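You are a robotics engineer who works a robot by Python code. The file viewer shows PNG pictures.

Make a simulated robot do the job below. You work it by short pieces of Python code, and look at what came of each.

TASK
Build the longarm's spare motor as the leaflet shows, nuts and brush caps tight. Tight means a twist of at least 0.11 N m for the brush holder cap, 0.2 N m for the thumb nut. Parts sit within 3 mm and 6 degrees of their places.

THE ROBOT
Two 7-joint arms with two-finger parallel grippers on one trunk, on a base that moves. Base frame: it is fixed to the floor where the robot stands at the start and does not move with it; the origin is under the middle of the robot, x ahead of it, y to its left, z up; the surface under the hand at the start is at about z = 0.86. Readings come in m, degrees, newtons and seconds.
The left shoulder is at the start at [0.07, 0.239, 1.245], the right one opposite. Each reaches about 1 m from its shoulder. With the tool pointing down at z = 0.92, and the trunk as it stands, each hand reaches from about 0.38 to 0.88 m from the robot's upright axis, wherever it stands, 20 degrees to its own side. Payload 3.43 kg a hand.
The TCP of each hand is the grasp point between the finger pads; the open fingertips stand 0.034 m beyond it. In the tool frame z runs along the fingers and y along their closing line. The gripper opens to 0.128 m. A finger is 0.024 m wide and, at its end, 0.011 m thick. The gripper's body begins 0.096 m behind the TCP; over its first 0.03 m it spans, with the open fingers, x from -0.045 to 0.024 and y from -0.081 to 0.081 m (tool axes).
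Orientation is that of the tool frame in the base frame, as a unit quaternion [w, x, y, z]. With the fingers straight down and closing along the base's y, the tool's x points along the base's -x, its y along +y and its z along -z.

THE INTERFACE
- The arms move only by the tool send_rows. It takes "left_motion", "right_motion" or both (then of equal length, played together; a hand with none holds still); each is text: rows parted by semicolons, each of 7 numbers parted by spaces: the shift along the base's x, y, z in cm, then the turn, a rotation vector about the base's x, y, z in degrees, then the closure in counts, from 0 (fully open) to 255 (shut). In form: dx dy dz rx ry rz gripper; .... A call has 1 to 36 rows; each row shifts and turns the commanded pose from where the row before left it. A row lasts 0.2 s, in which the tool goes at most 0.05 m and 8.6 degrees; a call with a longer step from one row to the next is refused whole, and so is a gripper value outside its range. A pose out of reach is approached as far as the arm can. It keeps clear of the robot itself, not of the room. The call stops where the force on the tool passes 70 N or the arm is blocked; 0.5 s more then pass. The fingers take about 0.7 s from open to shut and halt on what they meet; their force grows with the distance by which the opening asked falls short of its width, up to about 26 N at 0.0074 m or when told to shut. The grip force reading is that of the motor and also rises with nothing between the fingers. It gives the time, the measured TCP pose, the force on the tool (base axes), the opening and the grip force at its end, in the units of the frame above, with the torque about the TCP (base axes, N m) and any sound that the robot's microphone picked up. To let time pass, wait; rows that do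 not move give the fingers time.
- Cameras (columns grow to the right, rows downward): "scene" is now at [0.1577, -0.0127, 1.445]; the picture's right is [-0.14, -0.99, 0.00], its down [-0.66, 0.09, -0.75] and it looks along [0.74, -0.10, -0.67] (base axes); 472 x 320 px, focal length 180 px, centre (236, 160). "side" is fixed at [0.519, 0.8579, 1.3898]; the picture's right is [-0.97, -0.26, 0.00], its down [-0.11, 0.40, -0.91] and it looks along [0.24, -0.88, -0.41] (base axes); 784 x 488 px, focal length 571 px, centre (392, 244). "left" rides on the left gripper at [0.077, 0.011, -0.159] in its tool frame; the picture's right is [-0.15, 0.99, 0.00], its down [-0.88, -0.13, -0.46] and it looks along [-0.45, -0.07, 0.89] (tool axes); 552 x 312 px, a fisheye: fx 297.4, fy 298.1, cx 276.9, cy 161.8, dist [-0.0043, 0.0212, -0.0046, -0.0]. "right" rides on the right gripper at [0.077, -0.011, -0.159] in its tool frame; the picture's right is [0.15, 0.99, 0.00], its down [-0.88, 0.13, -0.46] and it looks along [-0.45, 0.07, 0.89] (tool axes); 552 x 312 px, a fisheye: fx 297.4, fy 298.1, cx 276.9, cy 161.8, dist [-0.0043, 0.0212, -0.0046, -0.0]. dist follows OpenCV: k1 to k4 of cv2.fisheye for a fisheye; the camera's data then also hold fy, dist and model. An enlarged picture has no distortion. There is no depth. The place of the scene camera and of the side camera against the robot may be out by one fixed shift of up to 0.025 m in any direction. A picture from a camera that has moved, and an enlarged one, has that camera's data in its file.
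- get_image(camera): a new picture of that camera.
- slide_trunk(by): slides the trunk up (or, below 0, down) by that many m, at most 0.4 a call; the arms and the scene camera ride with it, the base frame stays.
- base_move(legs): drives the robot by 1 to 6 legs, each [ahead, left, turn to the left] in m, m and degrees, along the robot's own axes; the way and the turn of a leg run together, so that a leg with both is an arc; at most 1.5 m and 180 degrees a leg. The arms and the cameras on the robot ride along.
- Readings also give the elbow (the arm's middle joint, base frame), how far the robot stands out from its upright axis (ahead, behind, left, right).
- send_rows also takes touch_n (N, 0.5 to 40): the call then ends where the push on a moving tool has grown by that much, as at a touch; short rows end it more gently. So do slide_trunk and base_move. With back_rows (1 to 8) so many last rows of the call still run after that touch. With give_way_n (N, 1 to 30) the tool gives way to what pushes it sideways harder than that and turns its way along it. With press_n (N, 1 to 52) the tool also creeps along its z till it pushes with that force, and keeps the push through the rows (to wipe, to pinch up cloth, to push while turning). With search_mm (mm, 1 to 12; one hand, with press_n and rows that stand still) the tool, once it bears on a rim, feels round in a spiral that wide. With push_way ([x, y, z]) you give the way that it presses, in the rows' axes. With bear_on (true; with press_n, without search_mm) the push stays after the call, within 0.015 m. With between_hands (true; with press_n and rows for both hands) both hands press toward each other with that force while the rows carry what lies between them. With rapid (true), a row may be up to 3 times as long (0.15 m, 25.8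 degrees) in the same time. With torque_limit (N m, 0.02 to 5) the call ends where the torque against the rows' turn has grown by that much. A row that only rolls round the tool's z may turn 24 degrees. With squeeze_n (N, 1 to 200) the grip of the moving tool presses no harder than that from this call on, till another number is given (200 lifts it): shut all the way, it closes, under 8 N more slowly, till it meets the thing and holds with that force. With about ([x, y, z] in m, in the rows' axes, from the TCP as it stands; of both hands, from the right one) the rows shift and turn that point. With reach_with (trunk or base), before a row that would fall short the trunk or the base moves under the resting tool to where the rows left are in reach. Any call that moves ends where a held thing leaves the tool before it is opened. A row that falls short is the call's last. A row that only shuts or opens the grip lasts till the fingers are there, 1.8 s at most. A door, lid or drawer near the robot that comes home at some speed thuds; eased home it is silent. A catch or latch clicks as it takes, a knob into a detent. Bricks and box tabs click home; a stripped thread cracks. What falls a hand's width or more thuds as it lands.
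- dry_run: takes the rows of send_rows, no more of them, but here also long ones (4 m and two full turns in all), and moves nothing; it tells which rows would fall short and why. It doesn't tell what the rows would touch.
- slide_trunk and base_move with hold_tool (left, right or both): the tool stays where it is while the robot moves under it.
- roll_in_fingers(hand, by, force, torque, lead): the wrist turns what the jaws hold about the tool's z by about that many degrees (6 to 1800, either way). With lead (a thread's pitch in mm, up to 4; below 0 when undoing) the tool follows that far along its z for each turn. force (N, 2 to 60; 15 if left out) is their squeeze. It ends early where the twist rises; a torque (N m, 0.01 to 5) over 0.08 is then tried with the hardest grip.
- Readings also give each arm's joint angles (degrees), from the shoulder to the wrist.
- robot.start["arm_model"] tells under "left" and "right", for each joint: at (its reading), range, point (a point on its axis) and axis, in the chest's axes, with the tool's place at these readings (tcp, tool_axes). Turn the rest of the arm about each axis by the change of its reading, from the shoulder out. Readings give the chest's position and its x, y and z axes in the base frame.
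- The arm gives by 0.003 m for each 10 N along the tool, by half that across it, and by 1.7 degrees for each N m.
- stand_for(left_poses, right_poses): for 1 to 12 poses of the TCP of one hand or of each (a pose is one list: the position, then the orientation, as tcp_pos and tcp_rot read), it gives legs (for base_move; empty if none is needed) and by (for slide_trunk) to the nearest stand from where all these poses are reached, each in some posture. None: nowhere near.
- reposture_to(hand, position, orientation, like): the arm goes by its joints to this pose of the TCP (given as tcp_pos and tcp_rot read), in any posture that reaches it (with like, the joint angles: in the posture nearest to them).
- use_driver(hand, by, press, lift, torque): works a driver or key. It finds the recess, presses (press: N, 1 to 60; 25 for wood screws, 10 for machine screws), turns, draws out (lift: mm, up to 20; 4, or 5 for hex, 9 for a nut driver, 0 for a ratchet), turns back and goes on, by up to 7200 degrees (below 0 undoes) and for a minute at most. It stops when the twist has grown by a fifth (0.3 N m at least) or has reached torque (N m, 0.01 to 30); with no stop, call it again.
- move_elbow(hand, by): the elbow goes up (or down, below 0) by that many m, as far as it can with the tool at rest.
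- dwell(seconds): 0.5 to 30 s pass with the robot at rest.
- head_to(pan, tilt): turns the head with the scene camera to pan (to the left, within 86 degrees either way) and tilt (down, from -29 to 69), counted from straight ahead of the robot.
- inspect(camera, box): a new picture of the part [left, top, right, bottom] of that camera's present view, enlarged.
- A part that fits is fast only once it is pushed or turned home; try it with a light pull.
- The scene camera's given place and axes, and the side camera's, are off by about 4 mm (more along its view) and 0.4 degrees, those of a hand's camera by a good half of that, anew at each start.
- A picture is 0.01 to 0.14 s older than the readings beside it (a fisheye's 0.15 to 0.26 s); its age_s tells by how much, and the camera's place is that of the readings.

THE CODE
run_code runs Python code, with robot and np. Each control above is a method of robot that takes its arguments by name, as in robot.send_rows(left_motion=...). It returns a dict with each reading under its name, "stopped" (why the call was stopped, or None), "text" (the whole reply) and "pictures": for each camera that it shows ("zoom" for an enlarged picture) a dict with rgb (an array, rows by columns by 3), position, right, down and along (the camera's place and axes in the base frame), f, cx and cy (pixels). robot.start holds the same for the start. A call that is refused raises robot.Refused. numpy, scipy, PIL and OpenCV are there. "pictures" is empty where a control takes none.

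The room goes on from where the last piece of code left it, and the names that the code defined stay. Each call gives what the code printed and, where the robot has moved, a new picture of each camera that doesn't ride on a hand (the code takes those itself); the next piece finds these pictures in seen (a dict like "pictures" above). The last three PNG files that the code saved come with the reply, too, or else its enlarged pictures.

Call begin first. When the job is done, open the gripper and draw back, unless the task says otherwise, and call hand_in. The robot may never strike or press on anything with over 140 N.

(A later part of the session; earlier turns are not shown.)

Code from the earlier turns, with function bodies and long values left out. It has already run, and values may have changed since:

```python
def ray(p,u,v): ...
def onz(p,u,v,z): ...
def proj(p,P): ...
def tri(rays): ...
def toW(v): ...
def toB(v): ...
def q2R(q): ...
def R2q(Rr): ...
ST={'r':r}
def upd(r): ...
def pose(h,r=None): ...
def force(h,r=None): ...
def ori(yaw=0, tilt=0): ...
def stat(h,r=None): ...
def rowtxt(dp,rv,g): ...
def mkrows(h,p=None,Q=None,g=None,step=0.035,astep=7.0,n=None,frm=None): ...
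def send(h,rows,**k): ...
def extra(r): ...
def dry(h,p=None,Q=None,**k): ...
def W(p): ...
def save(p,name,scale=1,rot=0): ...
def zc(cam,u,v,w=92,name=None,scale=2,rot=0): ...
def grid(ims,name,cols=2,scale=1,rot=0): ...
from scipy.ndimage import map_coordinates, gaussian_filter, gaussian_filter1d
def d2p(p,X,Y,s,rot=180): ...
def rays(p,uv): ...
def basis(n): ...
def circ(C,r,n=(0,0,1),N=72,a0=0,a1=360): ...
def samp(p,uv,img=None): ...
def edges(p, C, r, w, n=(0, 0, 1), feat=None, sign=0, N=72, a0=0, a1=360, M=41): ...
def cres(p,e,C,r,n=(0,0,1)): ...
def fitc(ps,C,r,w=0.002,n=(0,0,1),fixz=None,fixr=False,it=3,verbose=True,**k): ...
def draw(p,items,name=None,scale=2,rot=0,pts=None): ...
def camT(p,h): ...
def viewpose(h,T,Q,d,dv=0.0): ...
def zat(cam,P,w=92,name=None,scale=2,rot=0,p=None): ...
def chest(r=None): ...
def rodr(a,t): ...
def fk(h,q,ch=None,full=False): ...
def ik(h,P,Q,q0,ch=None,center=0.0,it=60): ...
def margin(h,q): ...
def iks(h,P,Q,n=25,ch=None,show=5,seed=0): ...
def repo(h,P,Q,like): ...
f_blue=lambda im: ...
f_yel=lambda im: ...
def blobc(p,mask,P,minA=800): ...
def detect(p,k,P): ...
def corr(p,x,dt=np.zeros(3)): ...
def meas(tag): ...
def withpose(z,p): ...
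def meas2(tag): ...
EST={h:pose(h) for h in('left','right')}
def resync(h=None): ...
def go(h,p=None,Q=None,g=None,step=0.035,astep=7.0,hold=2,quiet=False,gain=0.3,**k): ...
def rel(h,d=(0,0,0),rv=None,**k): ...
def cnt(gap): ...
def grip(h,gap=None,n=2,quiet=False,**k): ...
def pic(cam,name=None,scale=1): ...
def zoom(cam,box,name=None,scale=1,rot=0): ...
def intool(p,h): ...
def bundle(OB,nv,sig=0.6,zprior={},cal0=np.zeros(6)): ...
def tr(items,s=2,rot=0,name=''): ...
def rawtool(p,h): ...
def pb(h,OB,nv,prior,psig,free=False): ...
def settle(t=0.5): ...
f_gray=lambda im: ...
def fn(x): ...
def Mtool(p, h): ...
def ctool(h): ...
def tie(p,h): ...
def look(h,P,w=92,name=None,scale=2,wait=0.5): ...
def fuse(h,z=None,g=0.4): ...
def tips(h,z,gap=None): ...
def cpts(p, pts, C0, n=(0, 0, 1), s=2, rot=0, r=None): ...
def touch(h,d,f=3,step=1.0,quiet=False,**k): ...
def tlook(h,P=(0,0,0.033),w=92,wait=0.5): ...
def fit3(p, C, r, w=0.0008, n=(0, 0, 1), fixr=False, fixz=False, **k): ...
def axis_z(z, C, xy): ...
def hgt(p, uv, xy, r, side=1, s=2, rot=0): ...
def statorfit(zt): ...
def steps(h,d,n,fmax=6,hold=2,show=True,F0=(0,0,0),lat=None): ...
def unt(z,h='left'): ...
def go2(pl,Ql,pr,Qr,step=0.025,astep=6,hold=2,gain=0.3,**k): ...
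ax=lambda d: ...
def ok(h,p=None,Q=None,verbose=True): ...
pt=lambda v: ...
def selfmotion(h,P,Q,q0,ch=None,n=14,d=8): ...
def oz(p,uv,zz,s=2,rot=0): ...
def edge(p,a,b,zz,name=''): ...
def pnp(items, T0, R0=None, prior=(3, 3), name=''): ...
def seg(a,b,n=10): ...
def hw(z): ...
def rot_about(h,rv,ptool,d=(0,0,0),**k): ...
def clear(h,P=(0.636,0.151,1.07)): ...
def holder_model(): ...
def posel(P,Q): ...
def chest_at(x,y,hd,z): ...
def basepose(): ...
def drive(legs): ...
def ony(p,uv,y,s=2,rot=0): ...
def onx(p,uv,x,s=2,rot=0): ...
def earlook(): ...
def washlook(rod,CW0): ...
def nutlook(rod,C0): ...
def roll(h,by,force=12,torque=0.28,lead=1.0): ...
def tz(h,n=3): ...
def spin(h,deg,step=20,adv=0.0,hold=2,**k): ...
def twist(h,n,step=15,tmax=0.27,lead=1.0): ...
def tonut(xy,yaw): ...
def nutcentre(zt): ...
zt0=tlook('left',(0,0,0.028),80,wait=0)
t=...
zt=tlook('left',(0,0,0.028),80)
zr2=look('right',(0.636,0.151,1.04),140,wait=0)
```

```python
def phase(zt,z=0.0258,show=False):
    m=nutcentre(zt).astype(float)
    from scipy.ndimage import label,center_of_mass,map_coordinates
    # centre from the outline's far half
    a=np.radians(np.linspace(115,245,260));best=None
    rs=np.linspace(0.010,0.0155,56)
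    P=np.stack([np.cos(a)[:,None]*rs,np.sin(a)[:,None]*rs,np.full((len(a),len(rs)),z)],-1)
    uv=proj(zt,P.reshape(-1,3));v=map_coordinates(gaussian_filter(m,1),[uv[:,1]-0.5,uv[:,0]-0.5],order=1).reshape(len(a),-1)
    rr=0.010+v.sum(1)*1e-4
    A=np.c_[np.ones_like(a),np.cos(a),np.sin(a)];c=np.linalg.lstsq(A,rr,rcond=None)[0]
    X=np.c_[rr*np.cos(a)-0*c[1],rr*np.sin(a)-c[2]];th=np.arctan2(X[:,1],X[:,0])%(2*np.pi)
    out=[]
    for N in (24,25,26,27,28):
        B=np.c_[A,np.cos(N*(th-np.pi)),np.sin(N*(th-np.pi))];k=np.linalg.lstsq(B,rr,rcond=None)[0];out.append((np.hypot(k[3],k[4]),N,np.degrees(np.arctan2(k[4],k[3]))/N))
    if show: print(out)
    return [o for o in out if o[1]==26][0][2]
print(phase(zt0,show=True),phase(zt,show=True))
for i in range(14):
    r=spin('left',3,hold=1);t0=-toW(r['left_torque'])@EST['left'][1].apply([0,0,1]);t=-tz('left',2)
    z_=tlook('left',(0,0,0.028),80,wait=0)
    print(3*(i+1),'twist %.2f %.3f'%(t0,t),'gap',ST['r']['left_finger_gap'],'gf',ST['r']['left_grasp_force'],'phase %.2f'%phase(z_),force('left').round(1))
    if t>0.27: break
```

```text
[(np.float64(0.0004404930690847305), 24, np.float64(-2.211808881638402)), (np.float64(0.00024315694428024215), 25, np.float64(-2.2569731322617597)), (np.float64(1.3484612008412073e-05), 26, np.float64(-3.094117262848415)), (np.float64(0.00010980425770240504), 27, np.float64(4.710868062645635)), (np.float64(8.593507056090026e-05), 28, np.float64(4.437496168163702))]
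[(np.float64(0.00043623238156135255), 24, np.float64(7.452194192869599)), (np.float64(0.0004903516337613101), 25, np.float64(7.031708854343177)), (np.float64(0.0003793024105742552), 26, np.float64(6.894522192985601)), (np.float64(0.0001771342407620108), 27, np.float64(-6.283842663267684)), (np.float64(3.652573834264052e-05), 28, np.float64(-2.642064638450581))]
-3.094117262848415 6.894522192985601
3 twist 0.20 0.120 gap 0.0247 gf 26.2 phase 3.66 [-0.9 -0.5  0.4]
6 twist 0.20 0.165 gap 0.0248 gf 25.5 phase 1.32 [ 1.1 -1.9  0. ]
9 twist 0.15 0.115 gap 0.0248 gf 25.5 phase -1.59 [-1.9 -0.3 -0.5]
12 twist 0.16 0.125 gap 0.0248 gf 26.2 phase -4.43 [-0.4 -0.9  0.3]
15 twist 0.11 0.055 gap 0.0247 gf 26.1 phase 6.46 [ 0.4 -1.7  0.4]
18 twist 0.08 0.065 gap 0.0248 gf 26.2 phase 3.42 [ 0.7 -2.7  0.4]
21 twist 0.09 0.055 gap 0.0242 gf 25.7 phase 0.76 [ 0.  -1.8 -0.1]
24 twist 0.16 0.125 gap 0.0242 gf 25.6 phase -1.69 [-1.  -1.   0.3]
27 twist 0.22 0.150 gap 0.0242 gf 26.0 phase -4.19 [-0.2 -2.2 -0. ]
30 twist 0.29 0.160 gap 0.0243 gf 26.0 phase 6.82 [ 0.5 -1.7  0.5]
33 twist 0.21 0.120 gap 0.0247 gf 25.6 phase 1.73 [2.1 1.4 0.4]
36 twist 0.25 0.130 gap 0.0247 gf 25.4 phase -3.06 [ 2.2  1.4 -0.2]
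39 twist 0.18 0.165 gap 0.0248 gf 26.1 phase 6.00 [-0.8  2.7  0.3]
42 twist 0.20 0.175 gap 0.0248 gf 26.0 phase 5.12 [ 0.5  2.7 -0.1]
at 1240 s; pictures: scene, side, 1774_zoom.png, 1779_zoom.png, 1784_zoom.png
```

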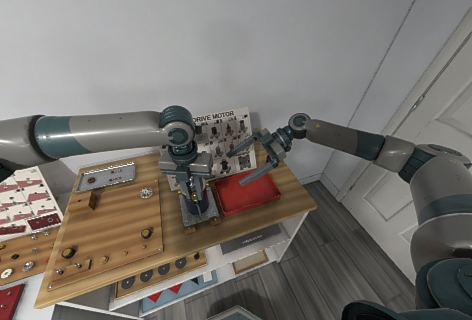

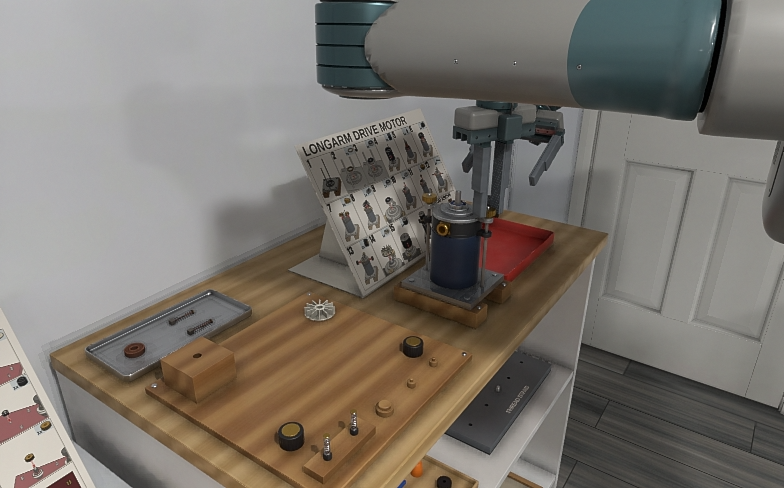

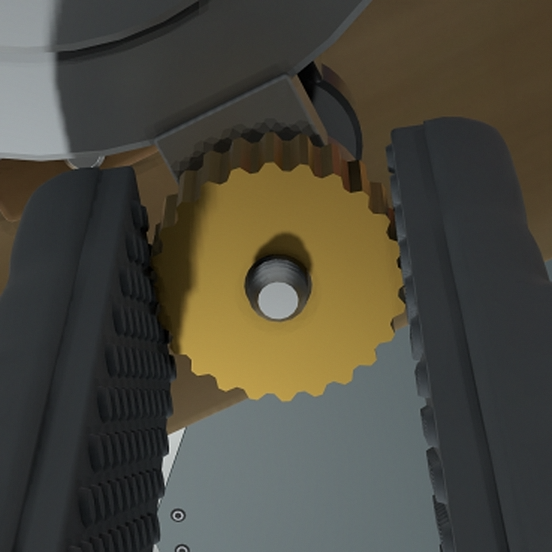

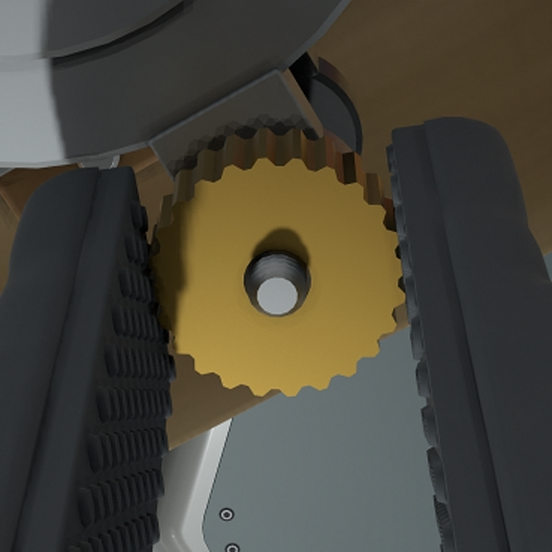

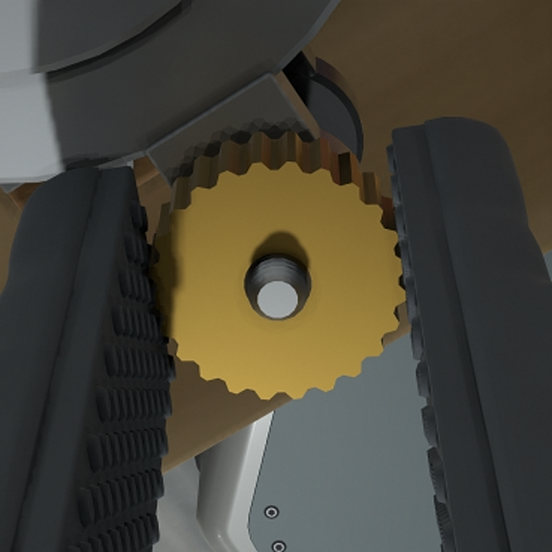

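```python
def phase(zt,z=0.0258,N=24):
    m=nutcentre(zt).astype(float)
    from scipy.ndimage import map_coordinates
    a=np.radians(np.linspace(120,240,260));rs=np.linspace(0.010,0.0155,56)
    P=np.stack([np.cos(a)[:,None]*rs,np.sin(a)[:,None]*rs,np.full((len(a),len(rs)),z)],-1)
    uv=proj(zt,P.reshape(-1,3));v=map_coordinates(gaussian_filter(m,1),[uv[:,1]-0.5,uv[:,0]-0.5],order=1).reshape(len(a),-1)
    rr=0.010+v.sum(1)*1e-4
    A=np.c_[np.ones_like(a),np.cos(a),np.sin(a)];c=np.linalg.lstsq(A,rr,rcond=None)[0]
    th=np.arctan2(rr*np.sin(a)-c[2],rr*np.cos(a))%(2*np.pi)
    B=np.c_[A,np.cos(N*(th-np.pi)),np.sin(N*(th-np.pi))];k=np.linalg.lstsq(B,rr,rcond=None)[0]
    return np.degrees(np.arctan2(k[4],k[3]))/N
grip('left',0.038,n=5,quiet=True)
spin('left',-115,step=21)
rel('left',(0,0,-0.8),quiet=True,gain=0)
zt0=tlook('left',(0,0,0.028),80);draw(zt0,[circ((0,0,0.0262),0.0131),*tips('left',zt0)],'a.png')
zrA=look('right',(0.579,0.151,1.04),46,wait=0)
Ek=EST['left']
r=roll('left',120,force=25,torque=0.3,lead=1.0);print(r['text'][-400:])
zrB=look('right',(0.579,0.151,1.04),46);grid([zrA,zrB],'b.png',scale=1.6,rot=180)
```

```text
['fingers rolled: 120.0', 'strokes: 3'] None [80.6, 12.3, -83.7, 106.9, 82.2, -96.8, -121.5]
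left p=[0.5787 0.1512 1.0748] z=[ 0.002  0.002 -1.   ] y=[-0.578 -0.816 -0.003] F=[0.  0.6 0.6] T=[-0.04 -0.   -0.03] gap=0.0385 gf=0.0 stop=None
6, -64.8, 100.1, -49.2, 57.0, 105.7]
right_elbow: [0.1793, -0.5007, 1.2156]
trunk travel left (down, up): [-0.824, 0.116]
robot x, y, heading: [0.1324, 0.1562, -20.2]
stands out: [0.645, 0.299, 0.358, 0.682]
chest position: [0.1368, 0.152, 1.3425]
chest axes: [[0.9385, -0.3452, -0.0041], [0.3452, 0.9385, 0.0017], [0.0032, -0.003, 1.0]]
head pan, tilt: [-19.9, 44.9]
fingers rolled: 120.0
strokes: 3
at 1262 s; pictures: scene, side, a.png, b.png
```

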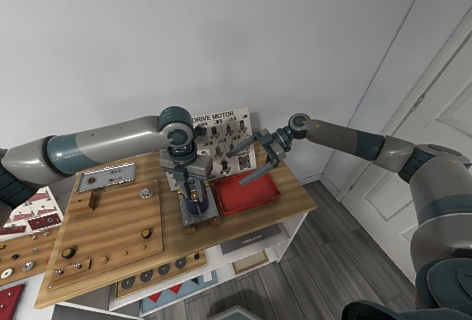

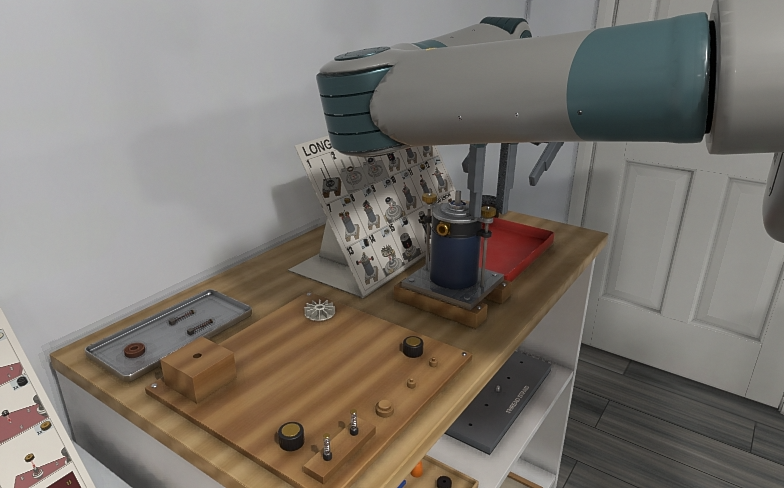

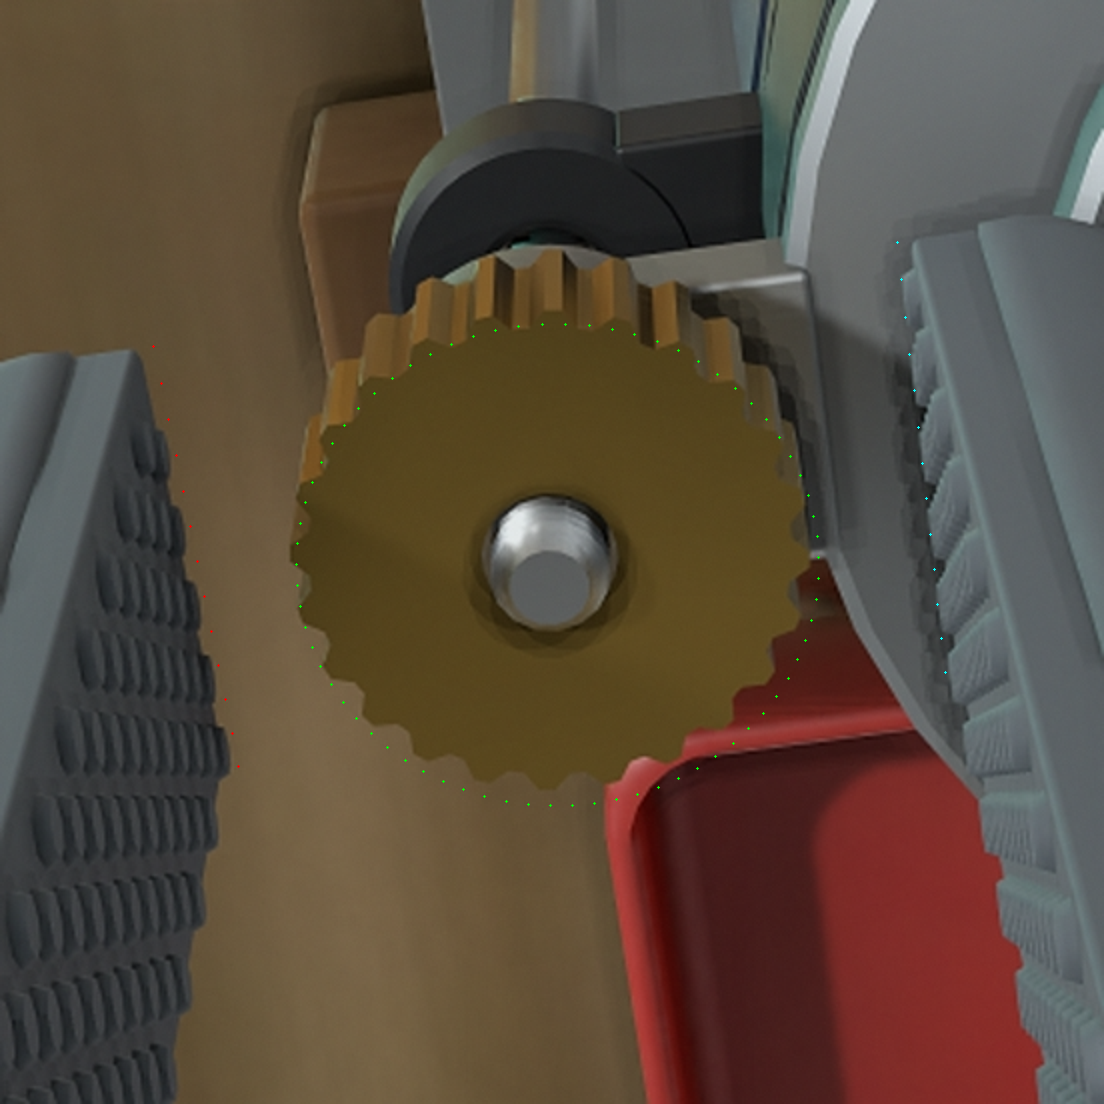

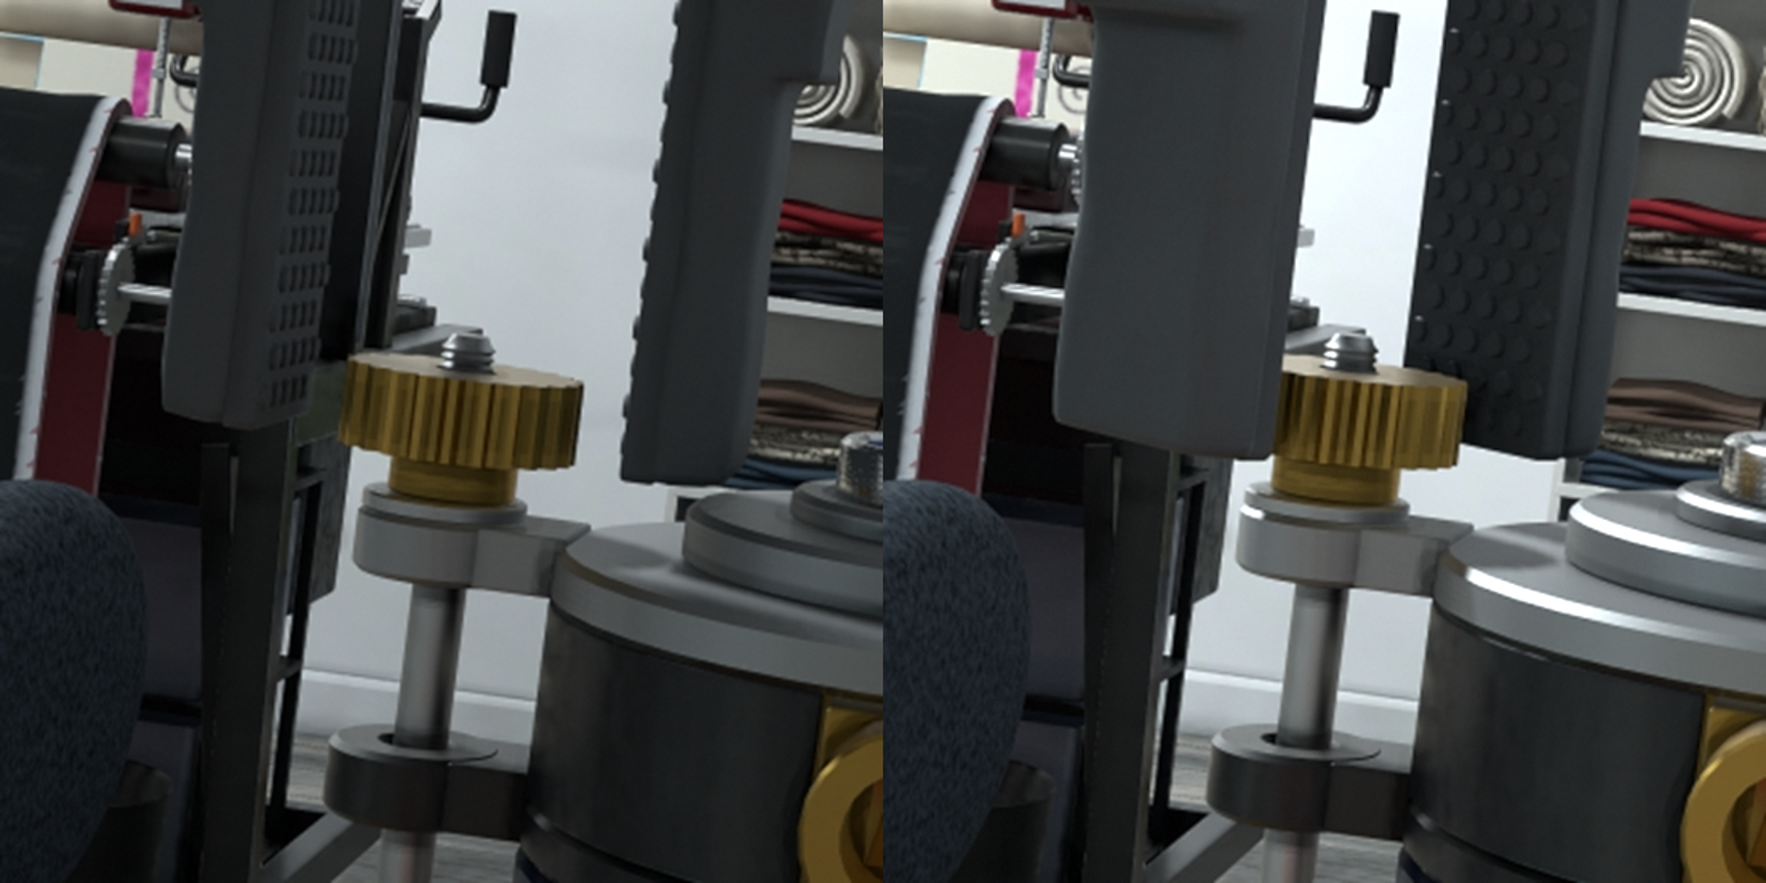

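```python
EST['left']=(np.array([0.5790,0.1512,1.0745]),EST['left'][1])
cur=np.degrees(np.arctan2(-EST['left'][1].as_matrix()[0,1],EST['left'][1].as_matrix()[1,1]));print(cur)
if cur>100: cur-=360
spin('left',-(20-cur),step=22)
go('left',(0.579,0.1512,1.0745),ori(20),g=cnt(0.034),quiet=True)
o=steps('left',(0,0,-1.4),3,fmax=2)
zt0=tlook('left',(0,0,0.024),80);draw(zt0,[circ((0,0,0.0222),0.0131),*tips('left',zt0)],'a.png')
zrA=look('right',(0.579,0.151,1.04),46,wait=0);save(zrA,'b.png',2,180)
```

```text
144.71778061254594
0 cmd [ 578.6  151.2 1073.3] meas [ 579.6  150.5 1073.5] F [ 0.2  0.1 -0.1] T [ 0.    0.   -0.02]  
1 cmd [ 578.6  151.2 1071.9] meas [ 580.2  152.8 1072.2] F [-0.3  0.2  0. ] T [-0.01 -0.01  0.01]  
2 cmd [ 578.6  151.2 1070.5] meas [ 579.3  151.8 1069.1] F [-0.1 -0.4 -0.1] T [0.02 0.02 0.02]
at 1269 s; pictures: scene, side, a.png, b.png
```

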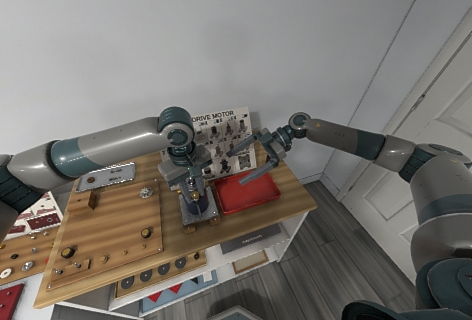

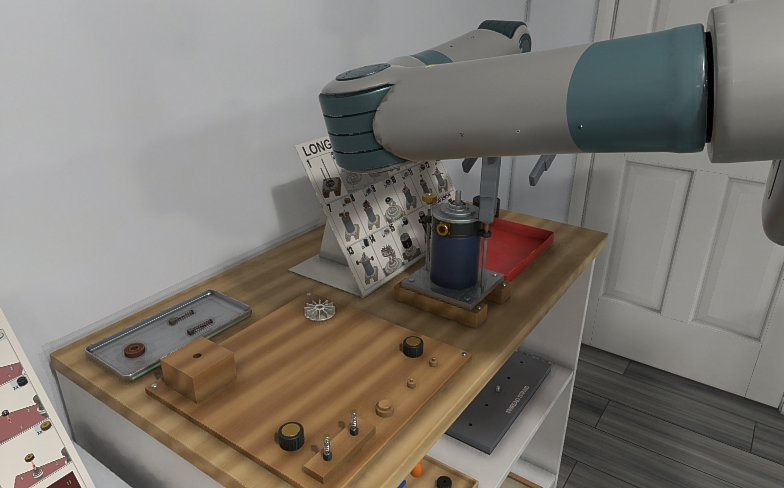

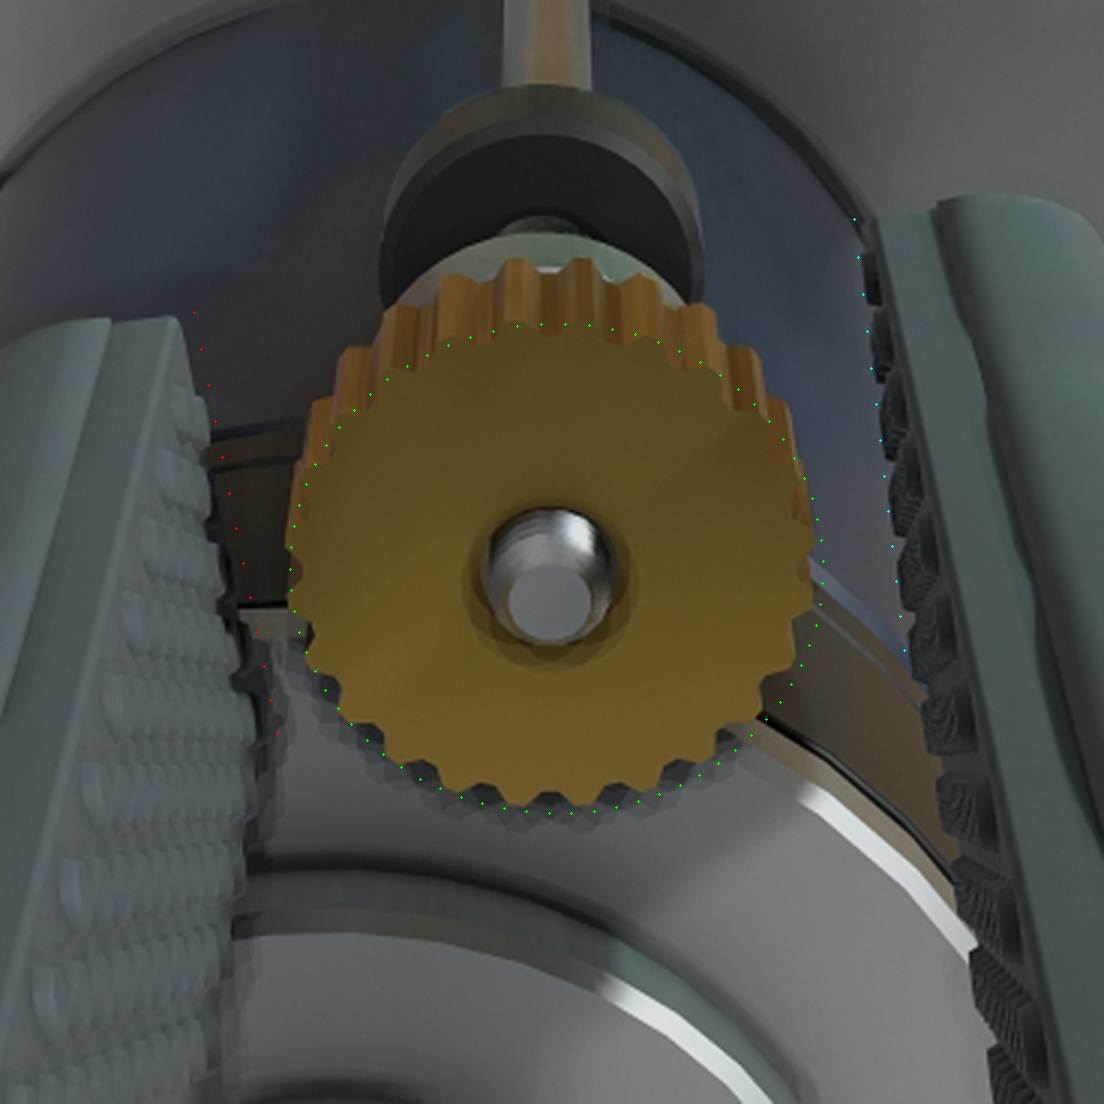

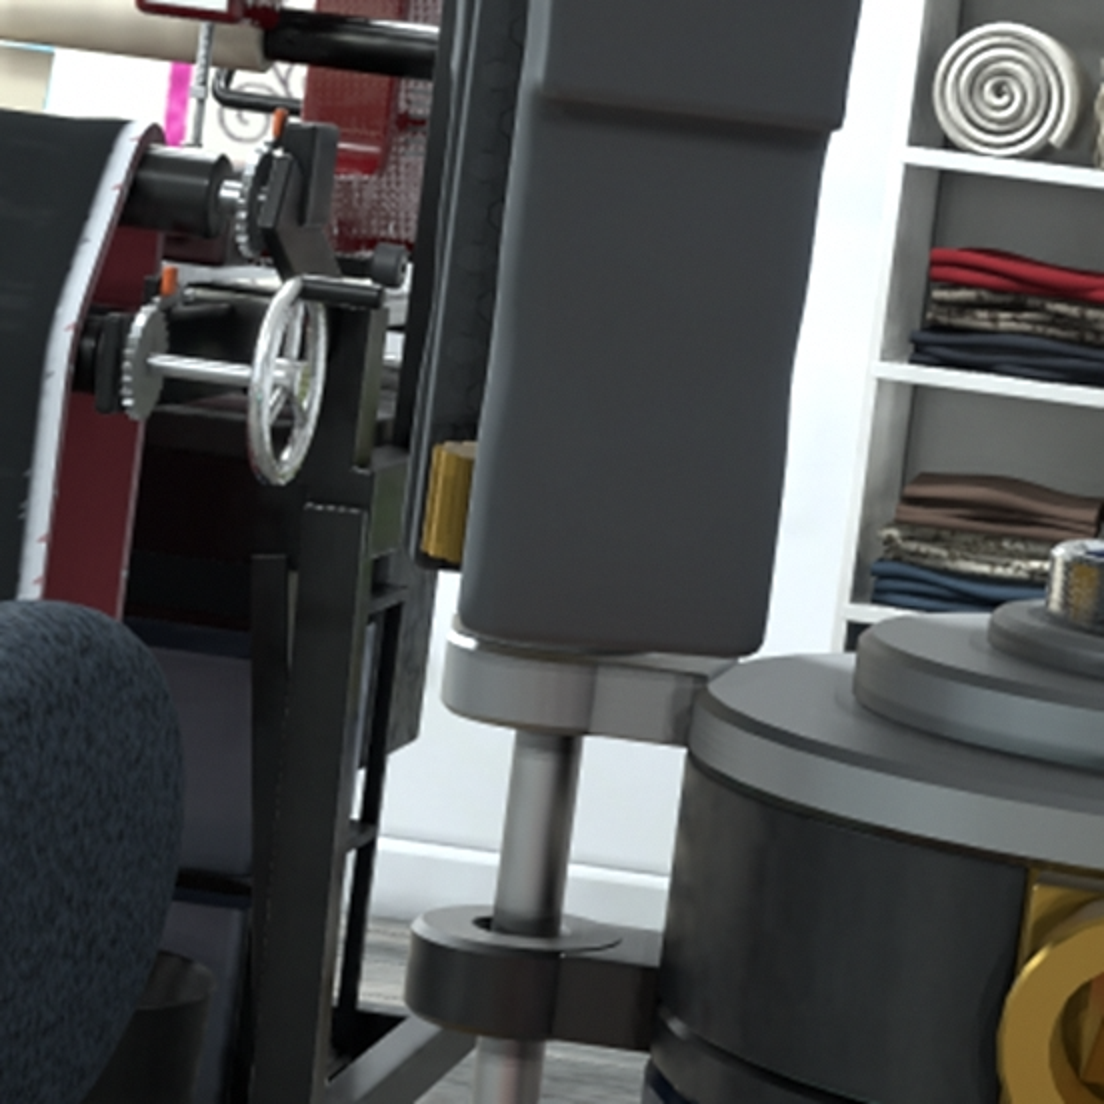

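```python
rel('left',(-0.1,-0.3,0),quiet=True,gain=0)
grip('left',None,n=6,squeeze_n=200)
def probe(n,step=3,z=0.0225,tmax=0.3):
    z_=tlook('left',(0,0,0.024),80,wait=0.5);print('phase0 %.2f'%phase(z_,z))
    for i in range(n):
        r=spin('left',step,hold=1);t0=-toW(r['left_torque'])@EST['left'][1].apply([0,0,1]);t=-tz('left',2)
        z_=tlook('left',(0,0,0.024),80,wait=0)
        print(step*(i+1),'twist %.2f %.3f'%(t0,t),'gap',ST['r']['left_finger_gap'],'gf',ST['r']['left_grasp_force'],'phase %.2f'%phase(z_,z),force('left').round(1),[l for l in r['text'].split('\n') if 'sound' in l])
        if t>tmax: break
    save(z_,'a.png',2)
probe(10)
```

```text
>> left joints allow a turn about the tool's z of: [280.0, -60.0]
left p=[0.5795 0.1515 1.0693] z=[-0.002 -0.001 -1.   ] y=[-0.34  0.94 -0.  ] F=[1.2 1.  0. ] T=[-0.02 -0.07 -0.02] gap=0.0242 gf=25.9 stop=None
phase0 0.95
3 twist 0.20 0.130 gap 0.0242 gf 25.6 phase -1.69 [-2.6 -0.1  0.3] []
6 twist 0.24 0.120 gap 0.0242 gf 25.2 phase -4.28 [-1.3 -0.7 -0. ] []
9 twist 0.24 0.165 gap 0.0245 gf 26.2 phase -6.56 [2.2 0.7 0.4] []
12 twist 0.25 0.145 gap 0.0246 gf 25.6 phase 6.06 [ 0.2 -1.3  0.3] []
15 twist 0.23 0.150 gap 0.0248 gf 26.0 phase 3.45 [2.  0.2 2.4] []
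18 twist 0.23 0.140 gap 0.0249 gf 25.6 phase 0.46 [-0.4 -1.5  2.4] []
21 twist 0.17 0.140 gap 0.0249 gf 25.8 phase -2.58 [ 0.7 -1.9 -0.1] []
24 twist 0.15 0.125 gap 0.0249 gf 26.9 phase -5.64 [ 1.2 -1.5 -0.1] []
27 twist 0.07 0.085 gap 0.0248 gf 26.3 phase 6.47 [ 1.1 -2.2  0.5] []
30 twist 0.07 0.030 gap 0.0244 gf 26.1 phase 3.63 [-0.3 -1.6  0.1] []
at 1284 s; pictures: scene, side, a.png
```

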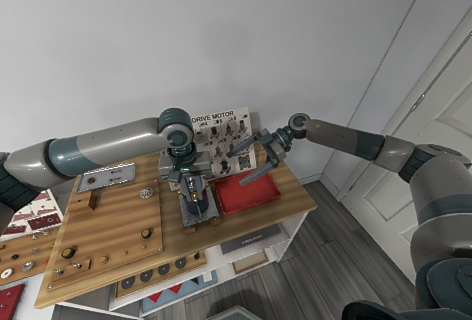

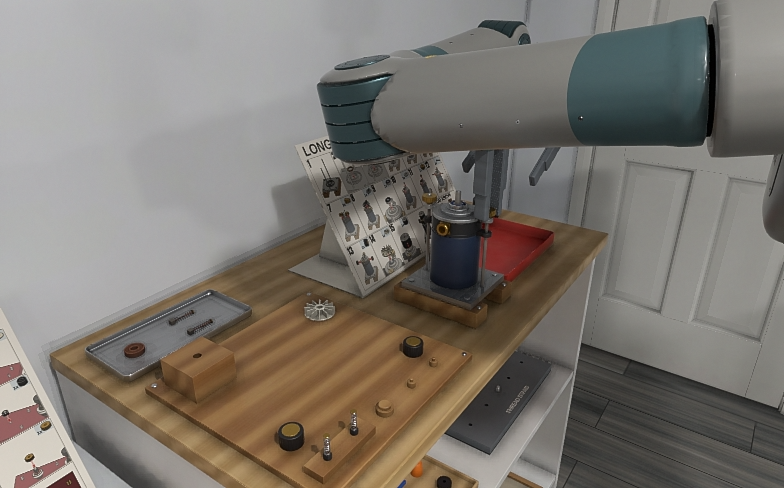

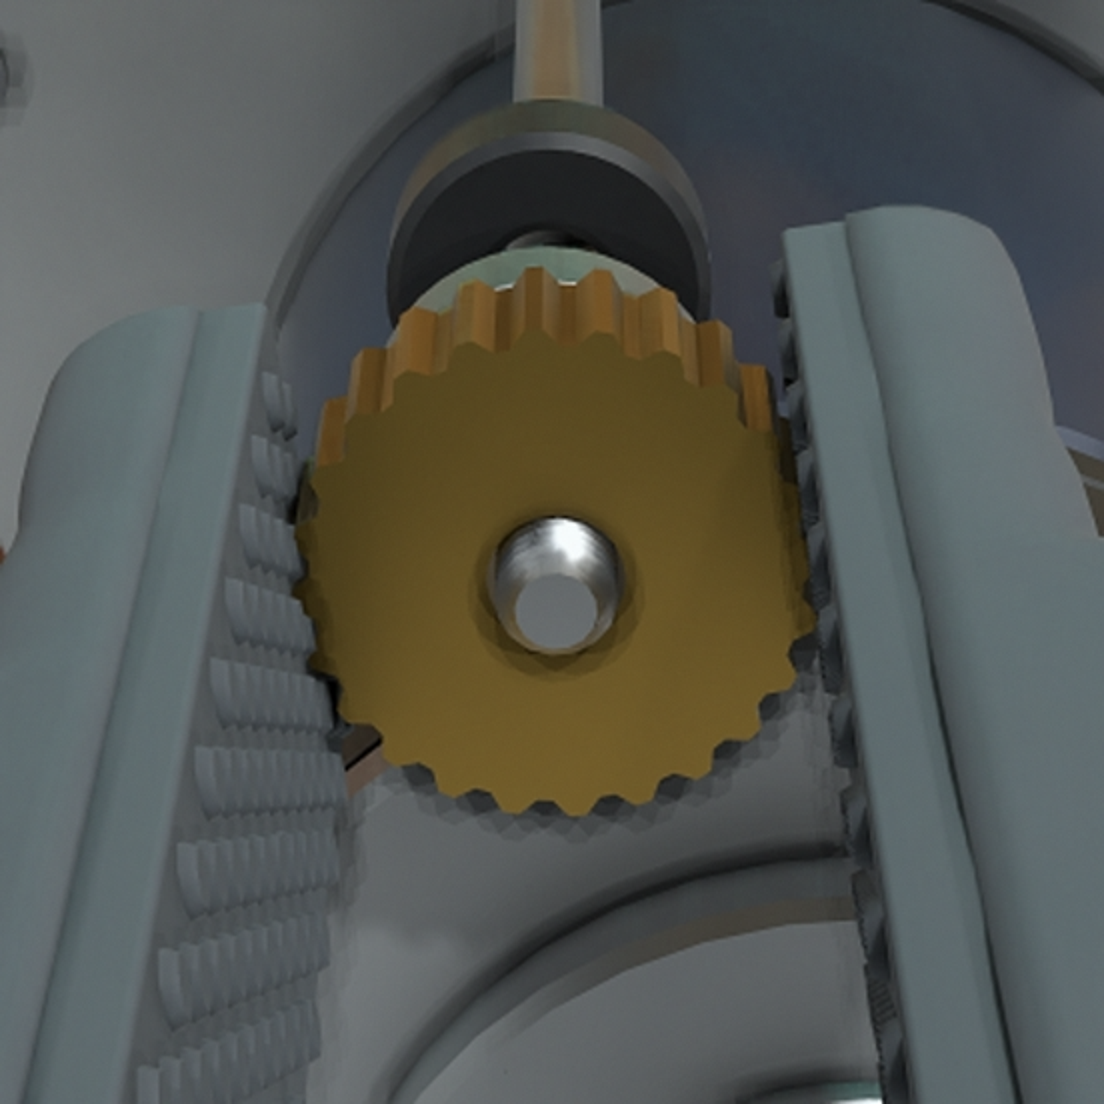

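```python
def stroke(y0,deg,step,lim,z=0.0225):
    grip('left',0.033,n=4,quiet=True)
    M=EST['left'][1].as_matrix();cur=np.degrees(np.arctan2(-M[0,1],M[1,1]))
    spin('left',-(y0-cur),step=20)
    z0=tlook('left',(0,0,0.024),80,wait=0.5);p0=phase(z0,z);y_0=ST['r']['left_joint angles'][6];Q0=pose('left')[1]
    grip('left',None,n=4,quiet=True)
    r=spin('left',deg,step=step,hold=0,torque_limit=lim);t0=-toW(r['left_torque'])@EST['left'][1].apply([0,0,1]);t=-tz('left',2)
    grip('left',0.033,n=4,quiet=True)
    z1=tlook('left',(0,0,0.024),80,wait=0.5);p1=phase(z1,z);a=(pose('left')[1]*Q0.inv()).as_rotvec(degrees=True)@Q0.apply([0,0,1])
    adv=(a+(p1-p0)+7.5)%15-7.5
    print('rolled %.1f'%a,'twist %.2f %.2f'%(t0,t),'nut advance (mod 15) %.1f'%adv,(r['stopped'] or '')[:90],[l for l in r['text'].split('\n') if 'sound' in l])
    return z1
for st,lim in ((8,0.28),(12,0.30),(12,0.32)): z1=stroke(20,48,st,lim)
save(z1,'a.png',2)
```

```text
rolled 8.5 twist -0.08 -0.04 nut advance (mod 15) -0.3 stopped in row 3 (left hand): the torque grew by the amount asked; the commanded pose is n []
rolled 10.6 twist -0.03 -0.02 nut advance (mod 15) 0.1 stopped in row 3 (left hand): the torque grew by the amount asked; the commanded pose is n []
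rolled 40.1 twist -0.00 -0.05 nut advance (mod 15) -0.1 stopped in row 4 (left hand): the torque grew by the amount asked; the commanded pose is n []
at 1306 s; pictures: scene, side, a.png
```

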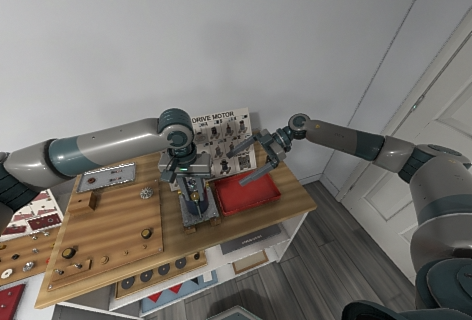

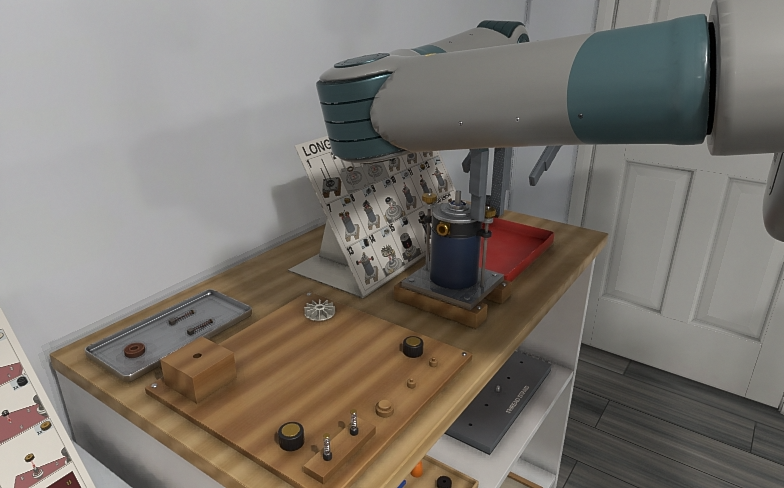

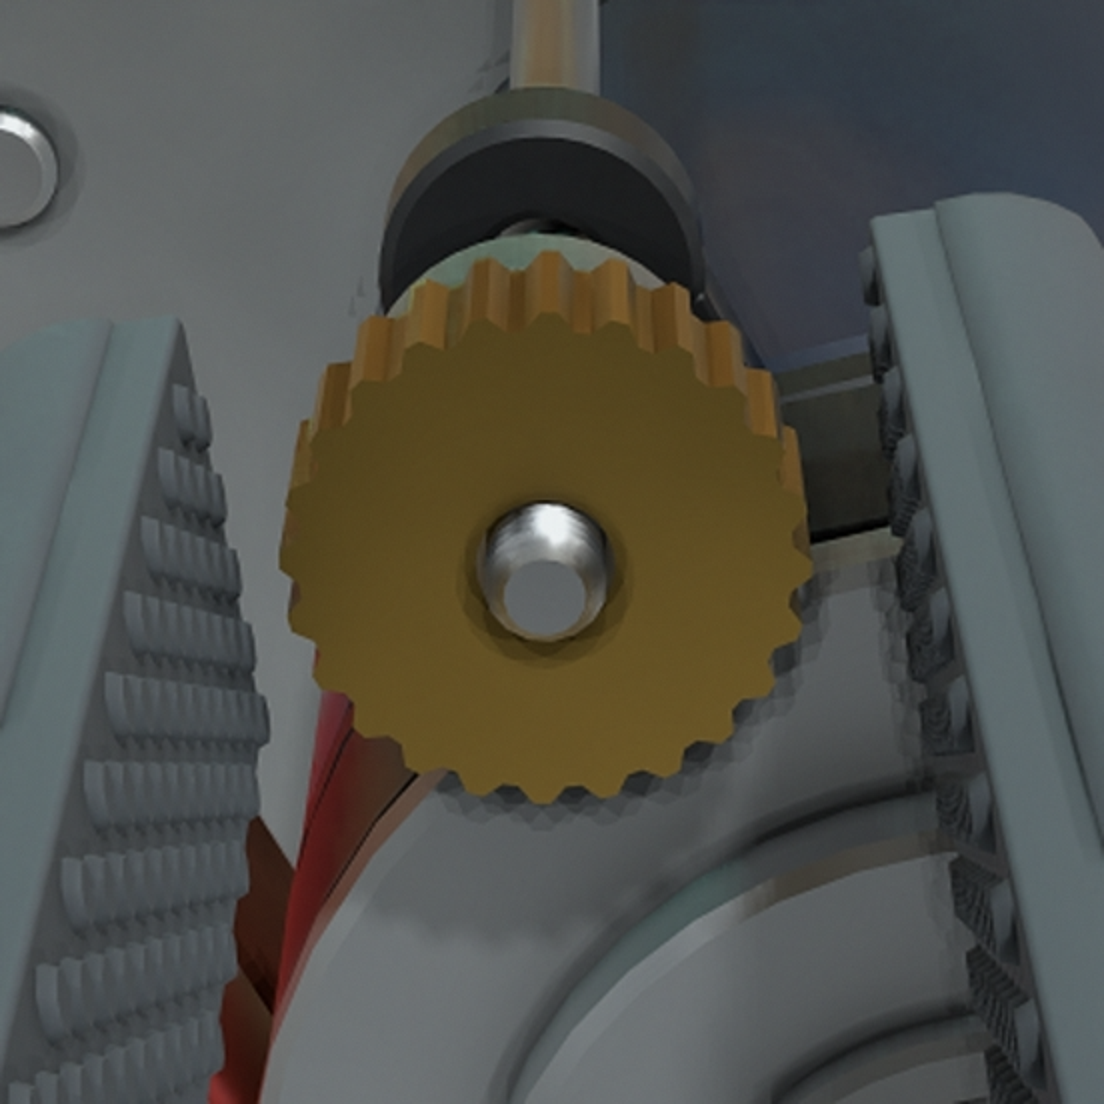

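```python
spin('left',-40,step=20)
r=spin('left',48,step=12,hold=1,torque_limit=0.1);print('control stop:',r['stopped'])
rel('left',(0,0,50),step=0.01,quiet=True)
P=(0.63,0.14,1.15)
if ok('left',P,ori(0,-10)): go('left',P,ori(0,-10),g=0,quiet=True)
zA=look('left',(0.636,0.151,1.04),170,'a.png')
zr2=look('right',(0.636,0.151,1.03),140,wait=0);save(zr2,'b.png',2,180);ZR_nuts=zr2
```

```text
control stop: None
at 1312 s; pictures: scene, side, a.png, b.png
```

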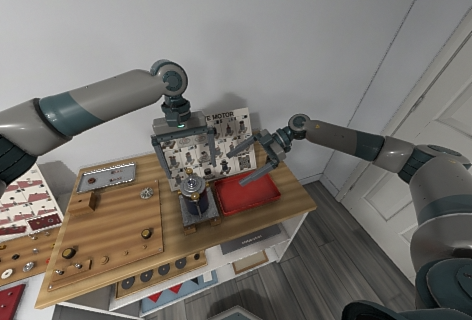

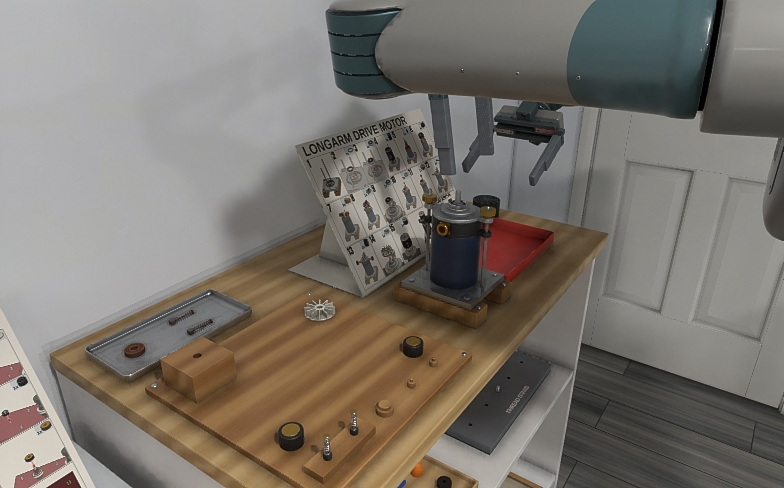

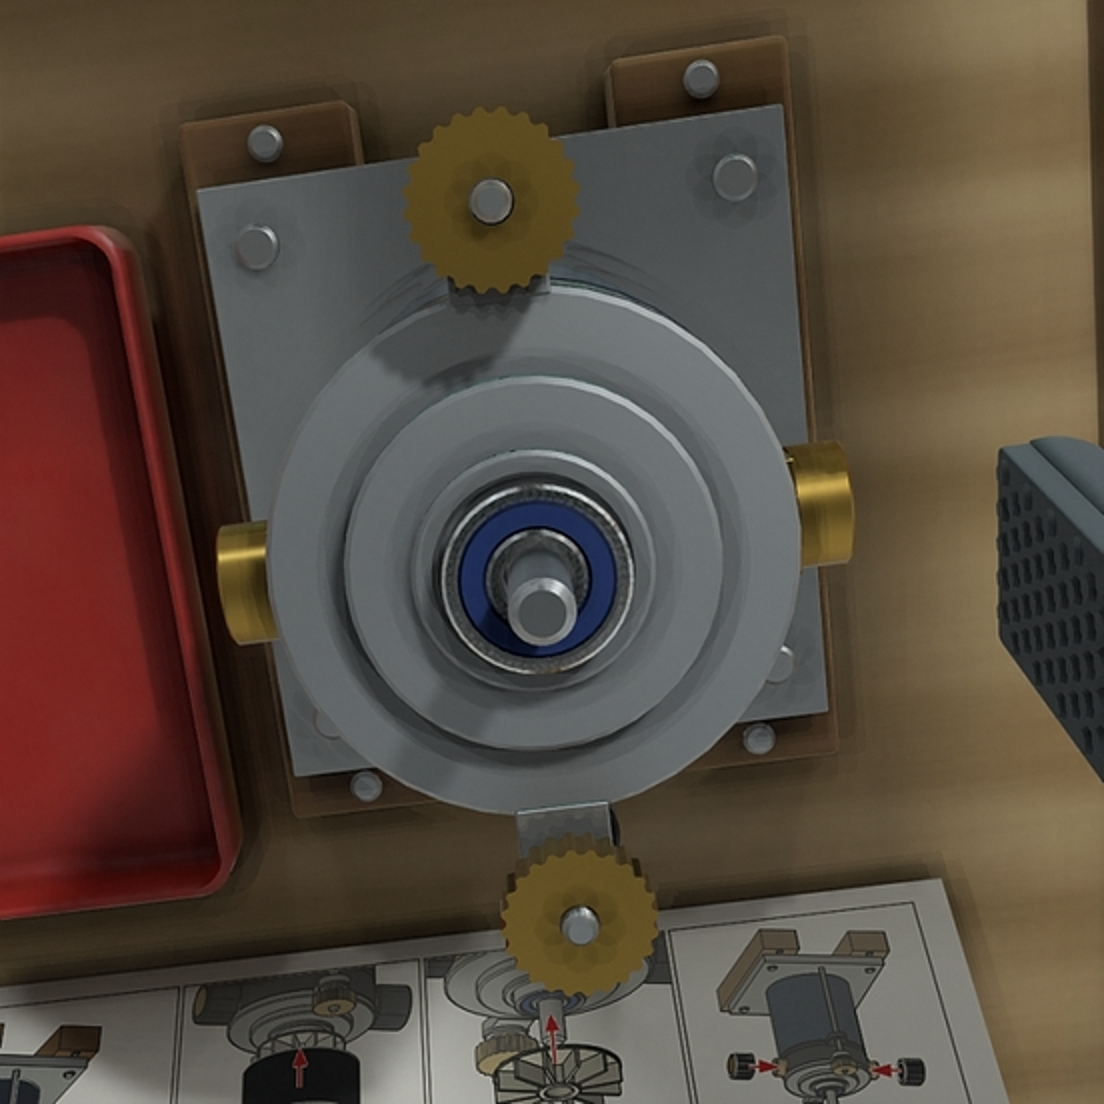

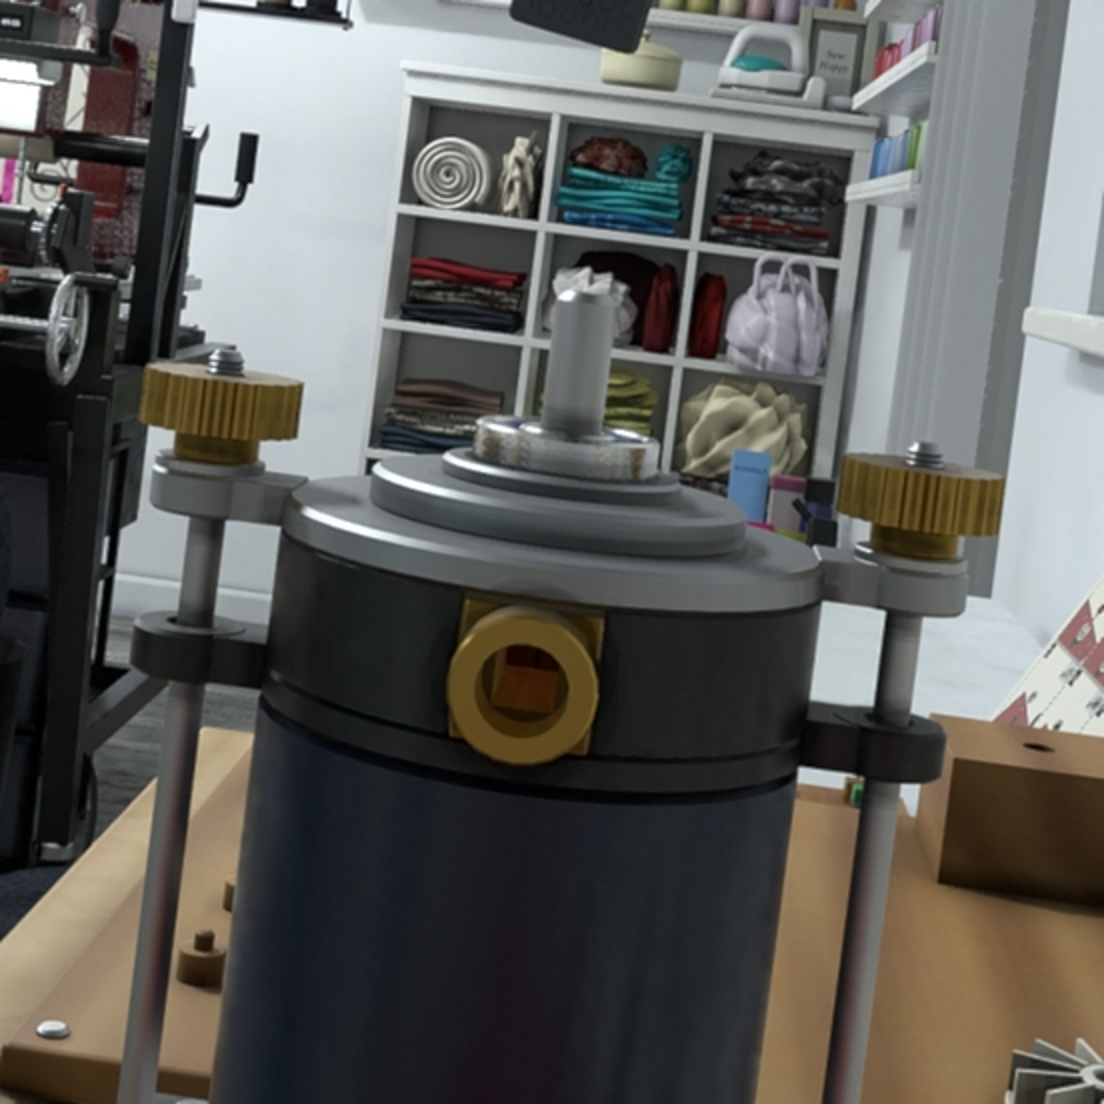

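```python
def tonut2(xy,yaw):
    P=(*xy,1.125);assert ok('left',P,ori(yaw));go('left',P,ori(yaw),step=0.02,quiet=True,g=cnt(0.038))
    go('left',(*xy,1.092),ori(yaw),step=0.01,quiet=True)
    go('left',(*xy,1.0742),ori(yaw),step=0.005,quiet=True);stat('left')
    zt=tlook('left',(0,0,0.028),80)
    C,rw,_=fitc(zt,(0,0,0.0258),0.0128,0.002,feat=lambda im:nutcentre({'rgb':im}).astype(float)*255,sign=-1,a0=80,a1=280,fixr=True,fixz=True)
    d=EST['left'][1].apply([C[0],C[1],0])*1e3
    draw(zt,[circ(C,0.0131),*tips('left',zt)],'a.png')
    if np.linalg.norm(d)<2.5: rel('left',(d[0]*0.8,d[1]*0.8,0),quiet=True,gain=0)
    return zt
tonut2((0.579,0.1511),-10)
r=roll('left',90,force=25,torque=0.25,lead=1.0)
```

```text
left p=[0.5786 0.1506 1.0729] z=[ 0.  0. -1.] y=[0.168 0.986 0.   ] F=[-0.6 -0.1 -0.3] T=[-0.01 -0.   -0.01] gap=0.0382 gf=0.0 stop=None
circle [-0.0001  0.001   0.0258] dia 25.6 mad 0.217 n 66
['fingers rolled: 1.0', 'strokes: 2', 'stopped: the twist at the wrist rose to the torque asked for'] the twist at the wrist rose to the torque asked for [83.0, 12.7, -87.2, 106.8, 83.7, -93.1, 74.3]
left p=[0.5787 0.1519 1.0732] z=[-0.002 -0.    -1.   ] y=[ 0.334  0.943 -0.001] F=[ 0.1 -0.2 -0. ] T=[-0.02 -0.02 -0.02] gap=0.0387 gf=0.0 stop=the twist at the wrist rose to the torque asked for
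at 1327 s; pictures: scene, side, a.png
```

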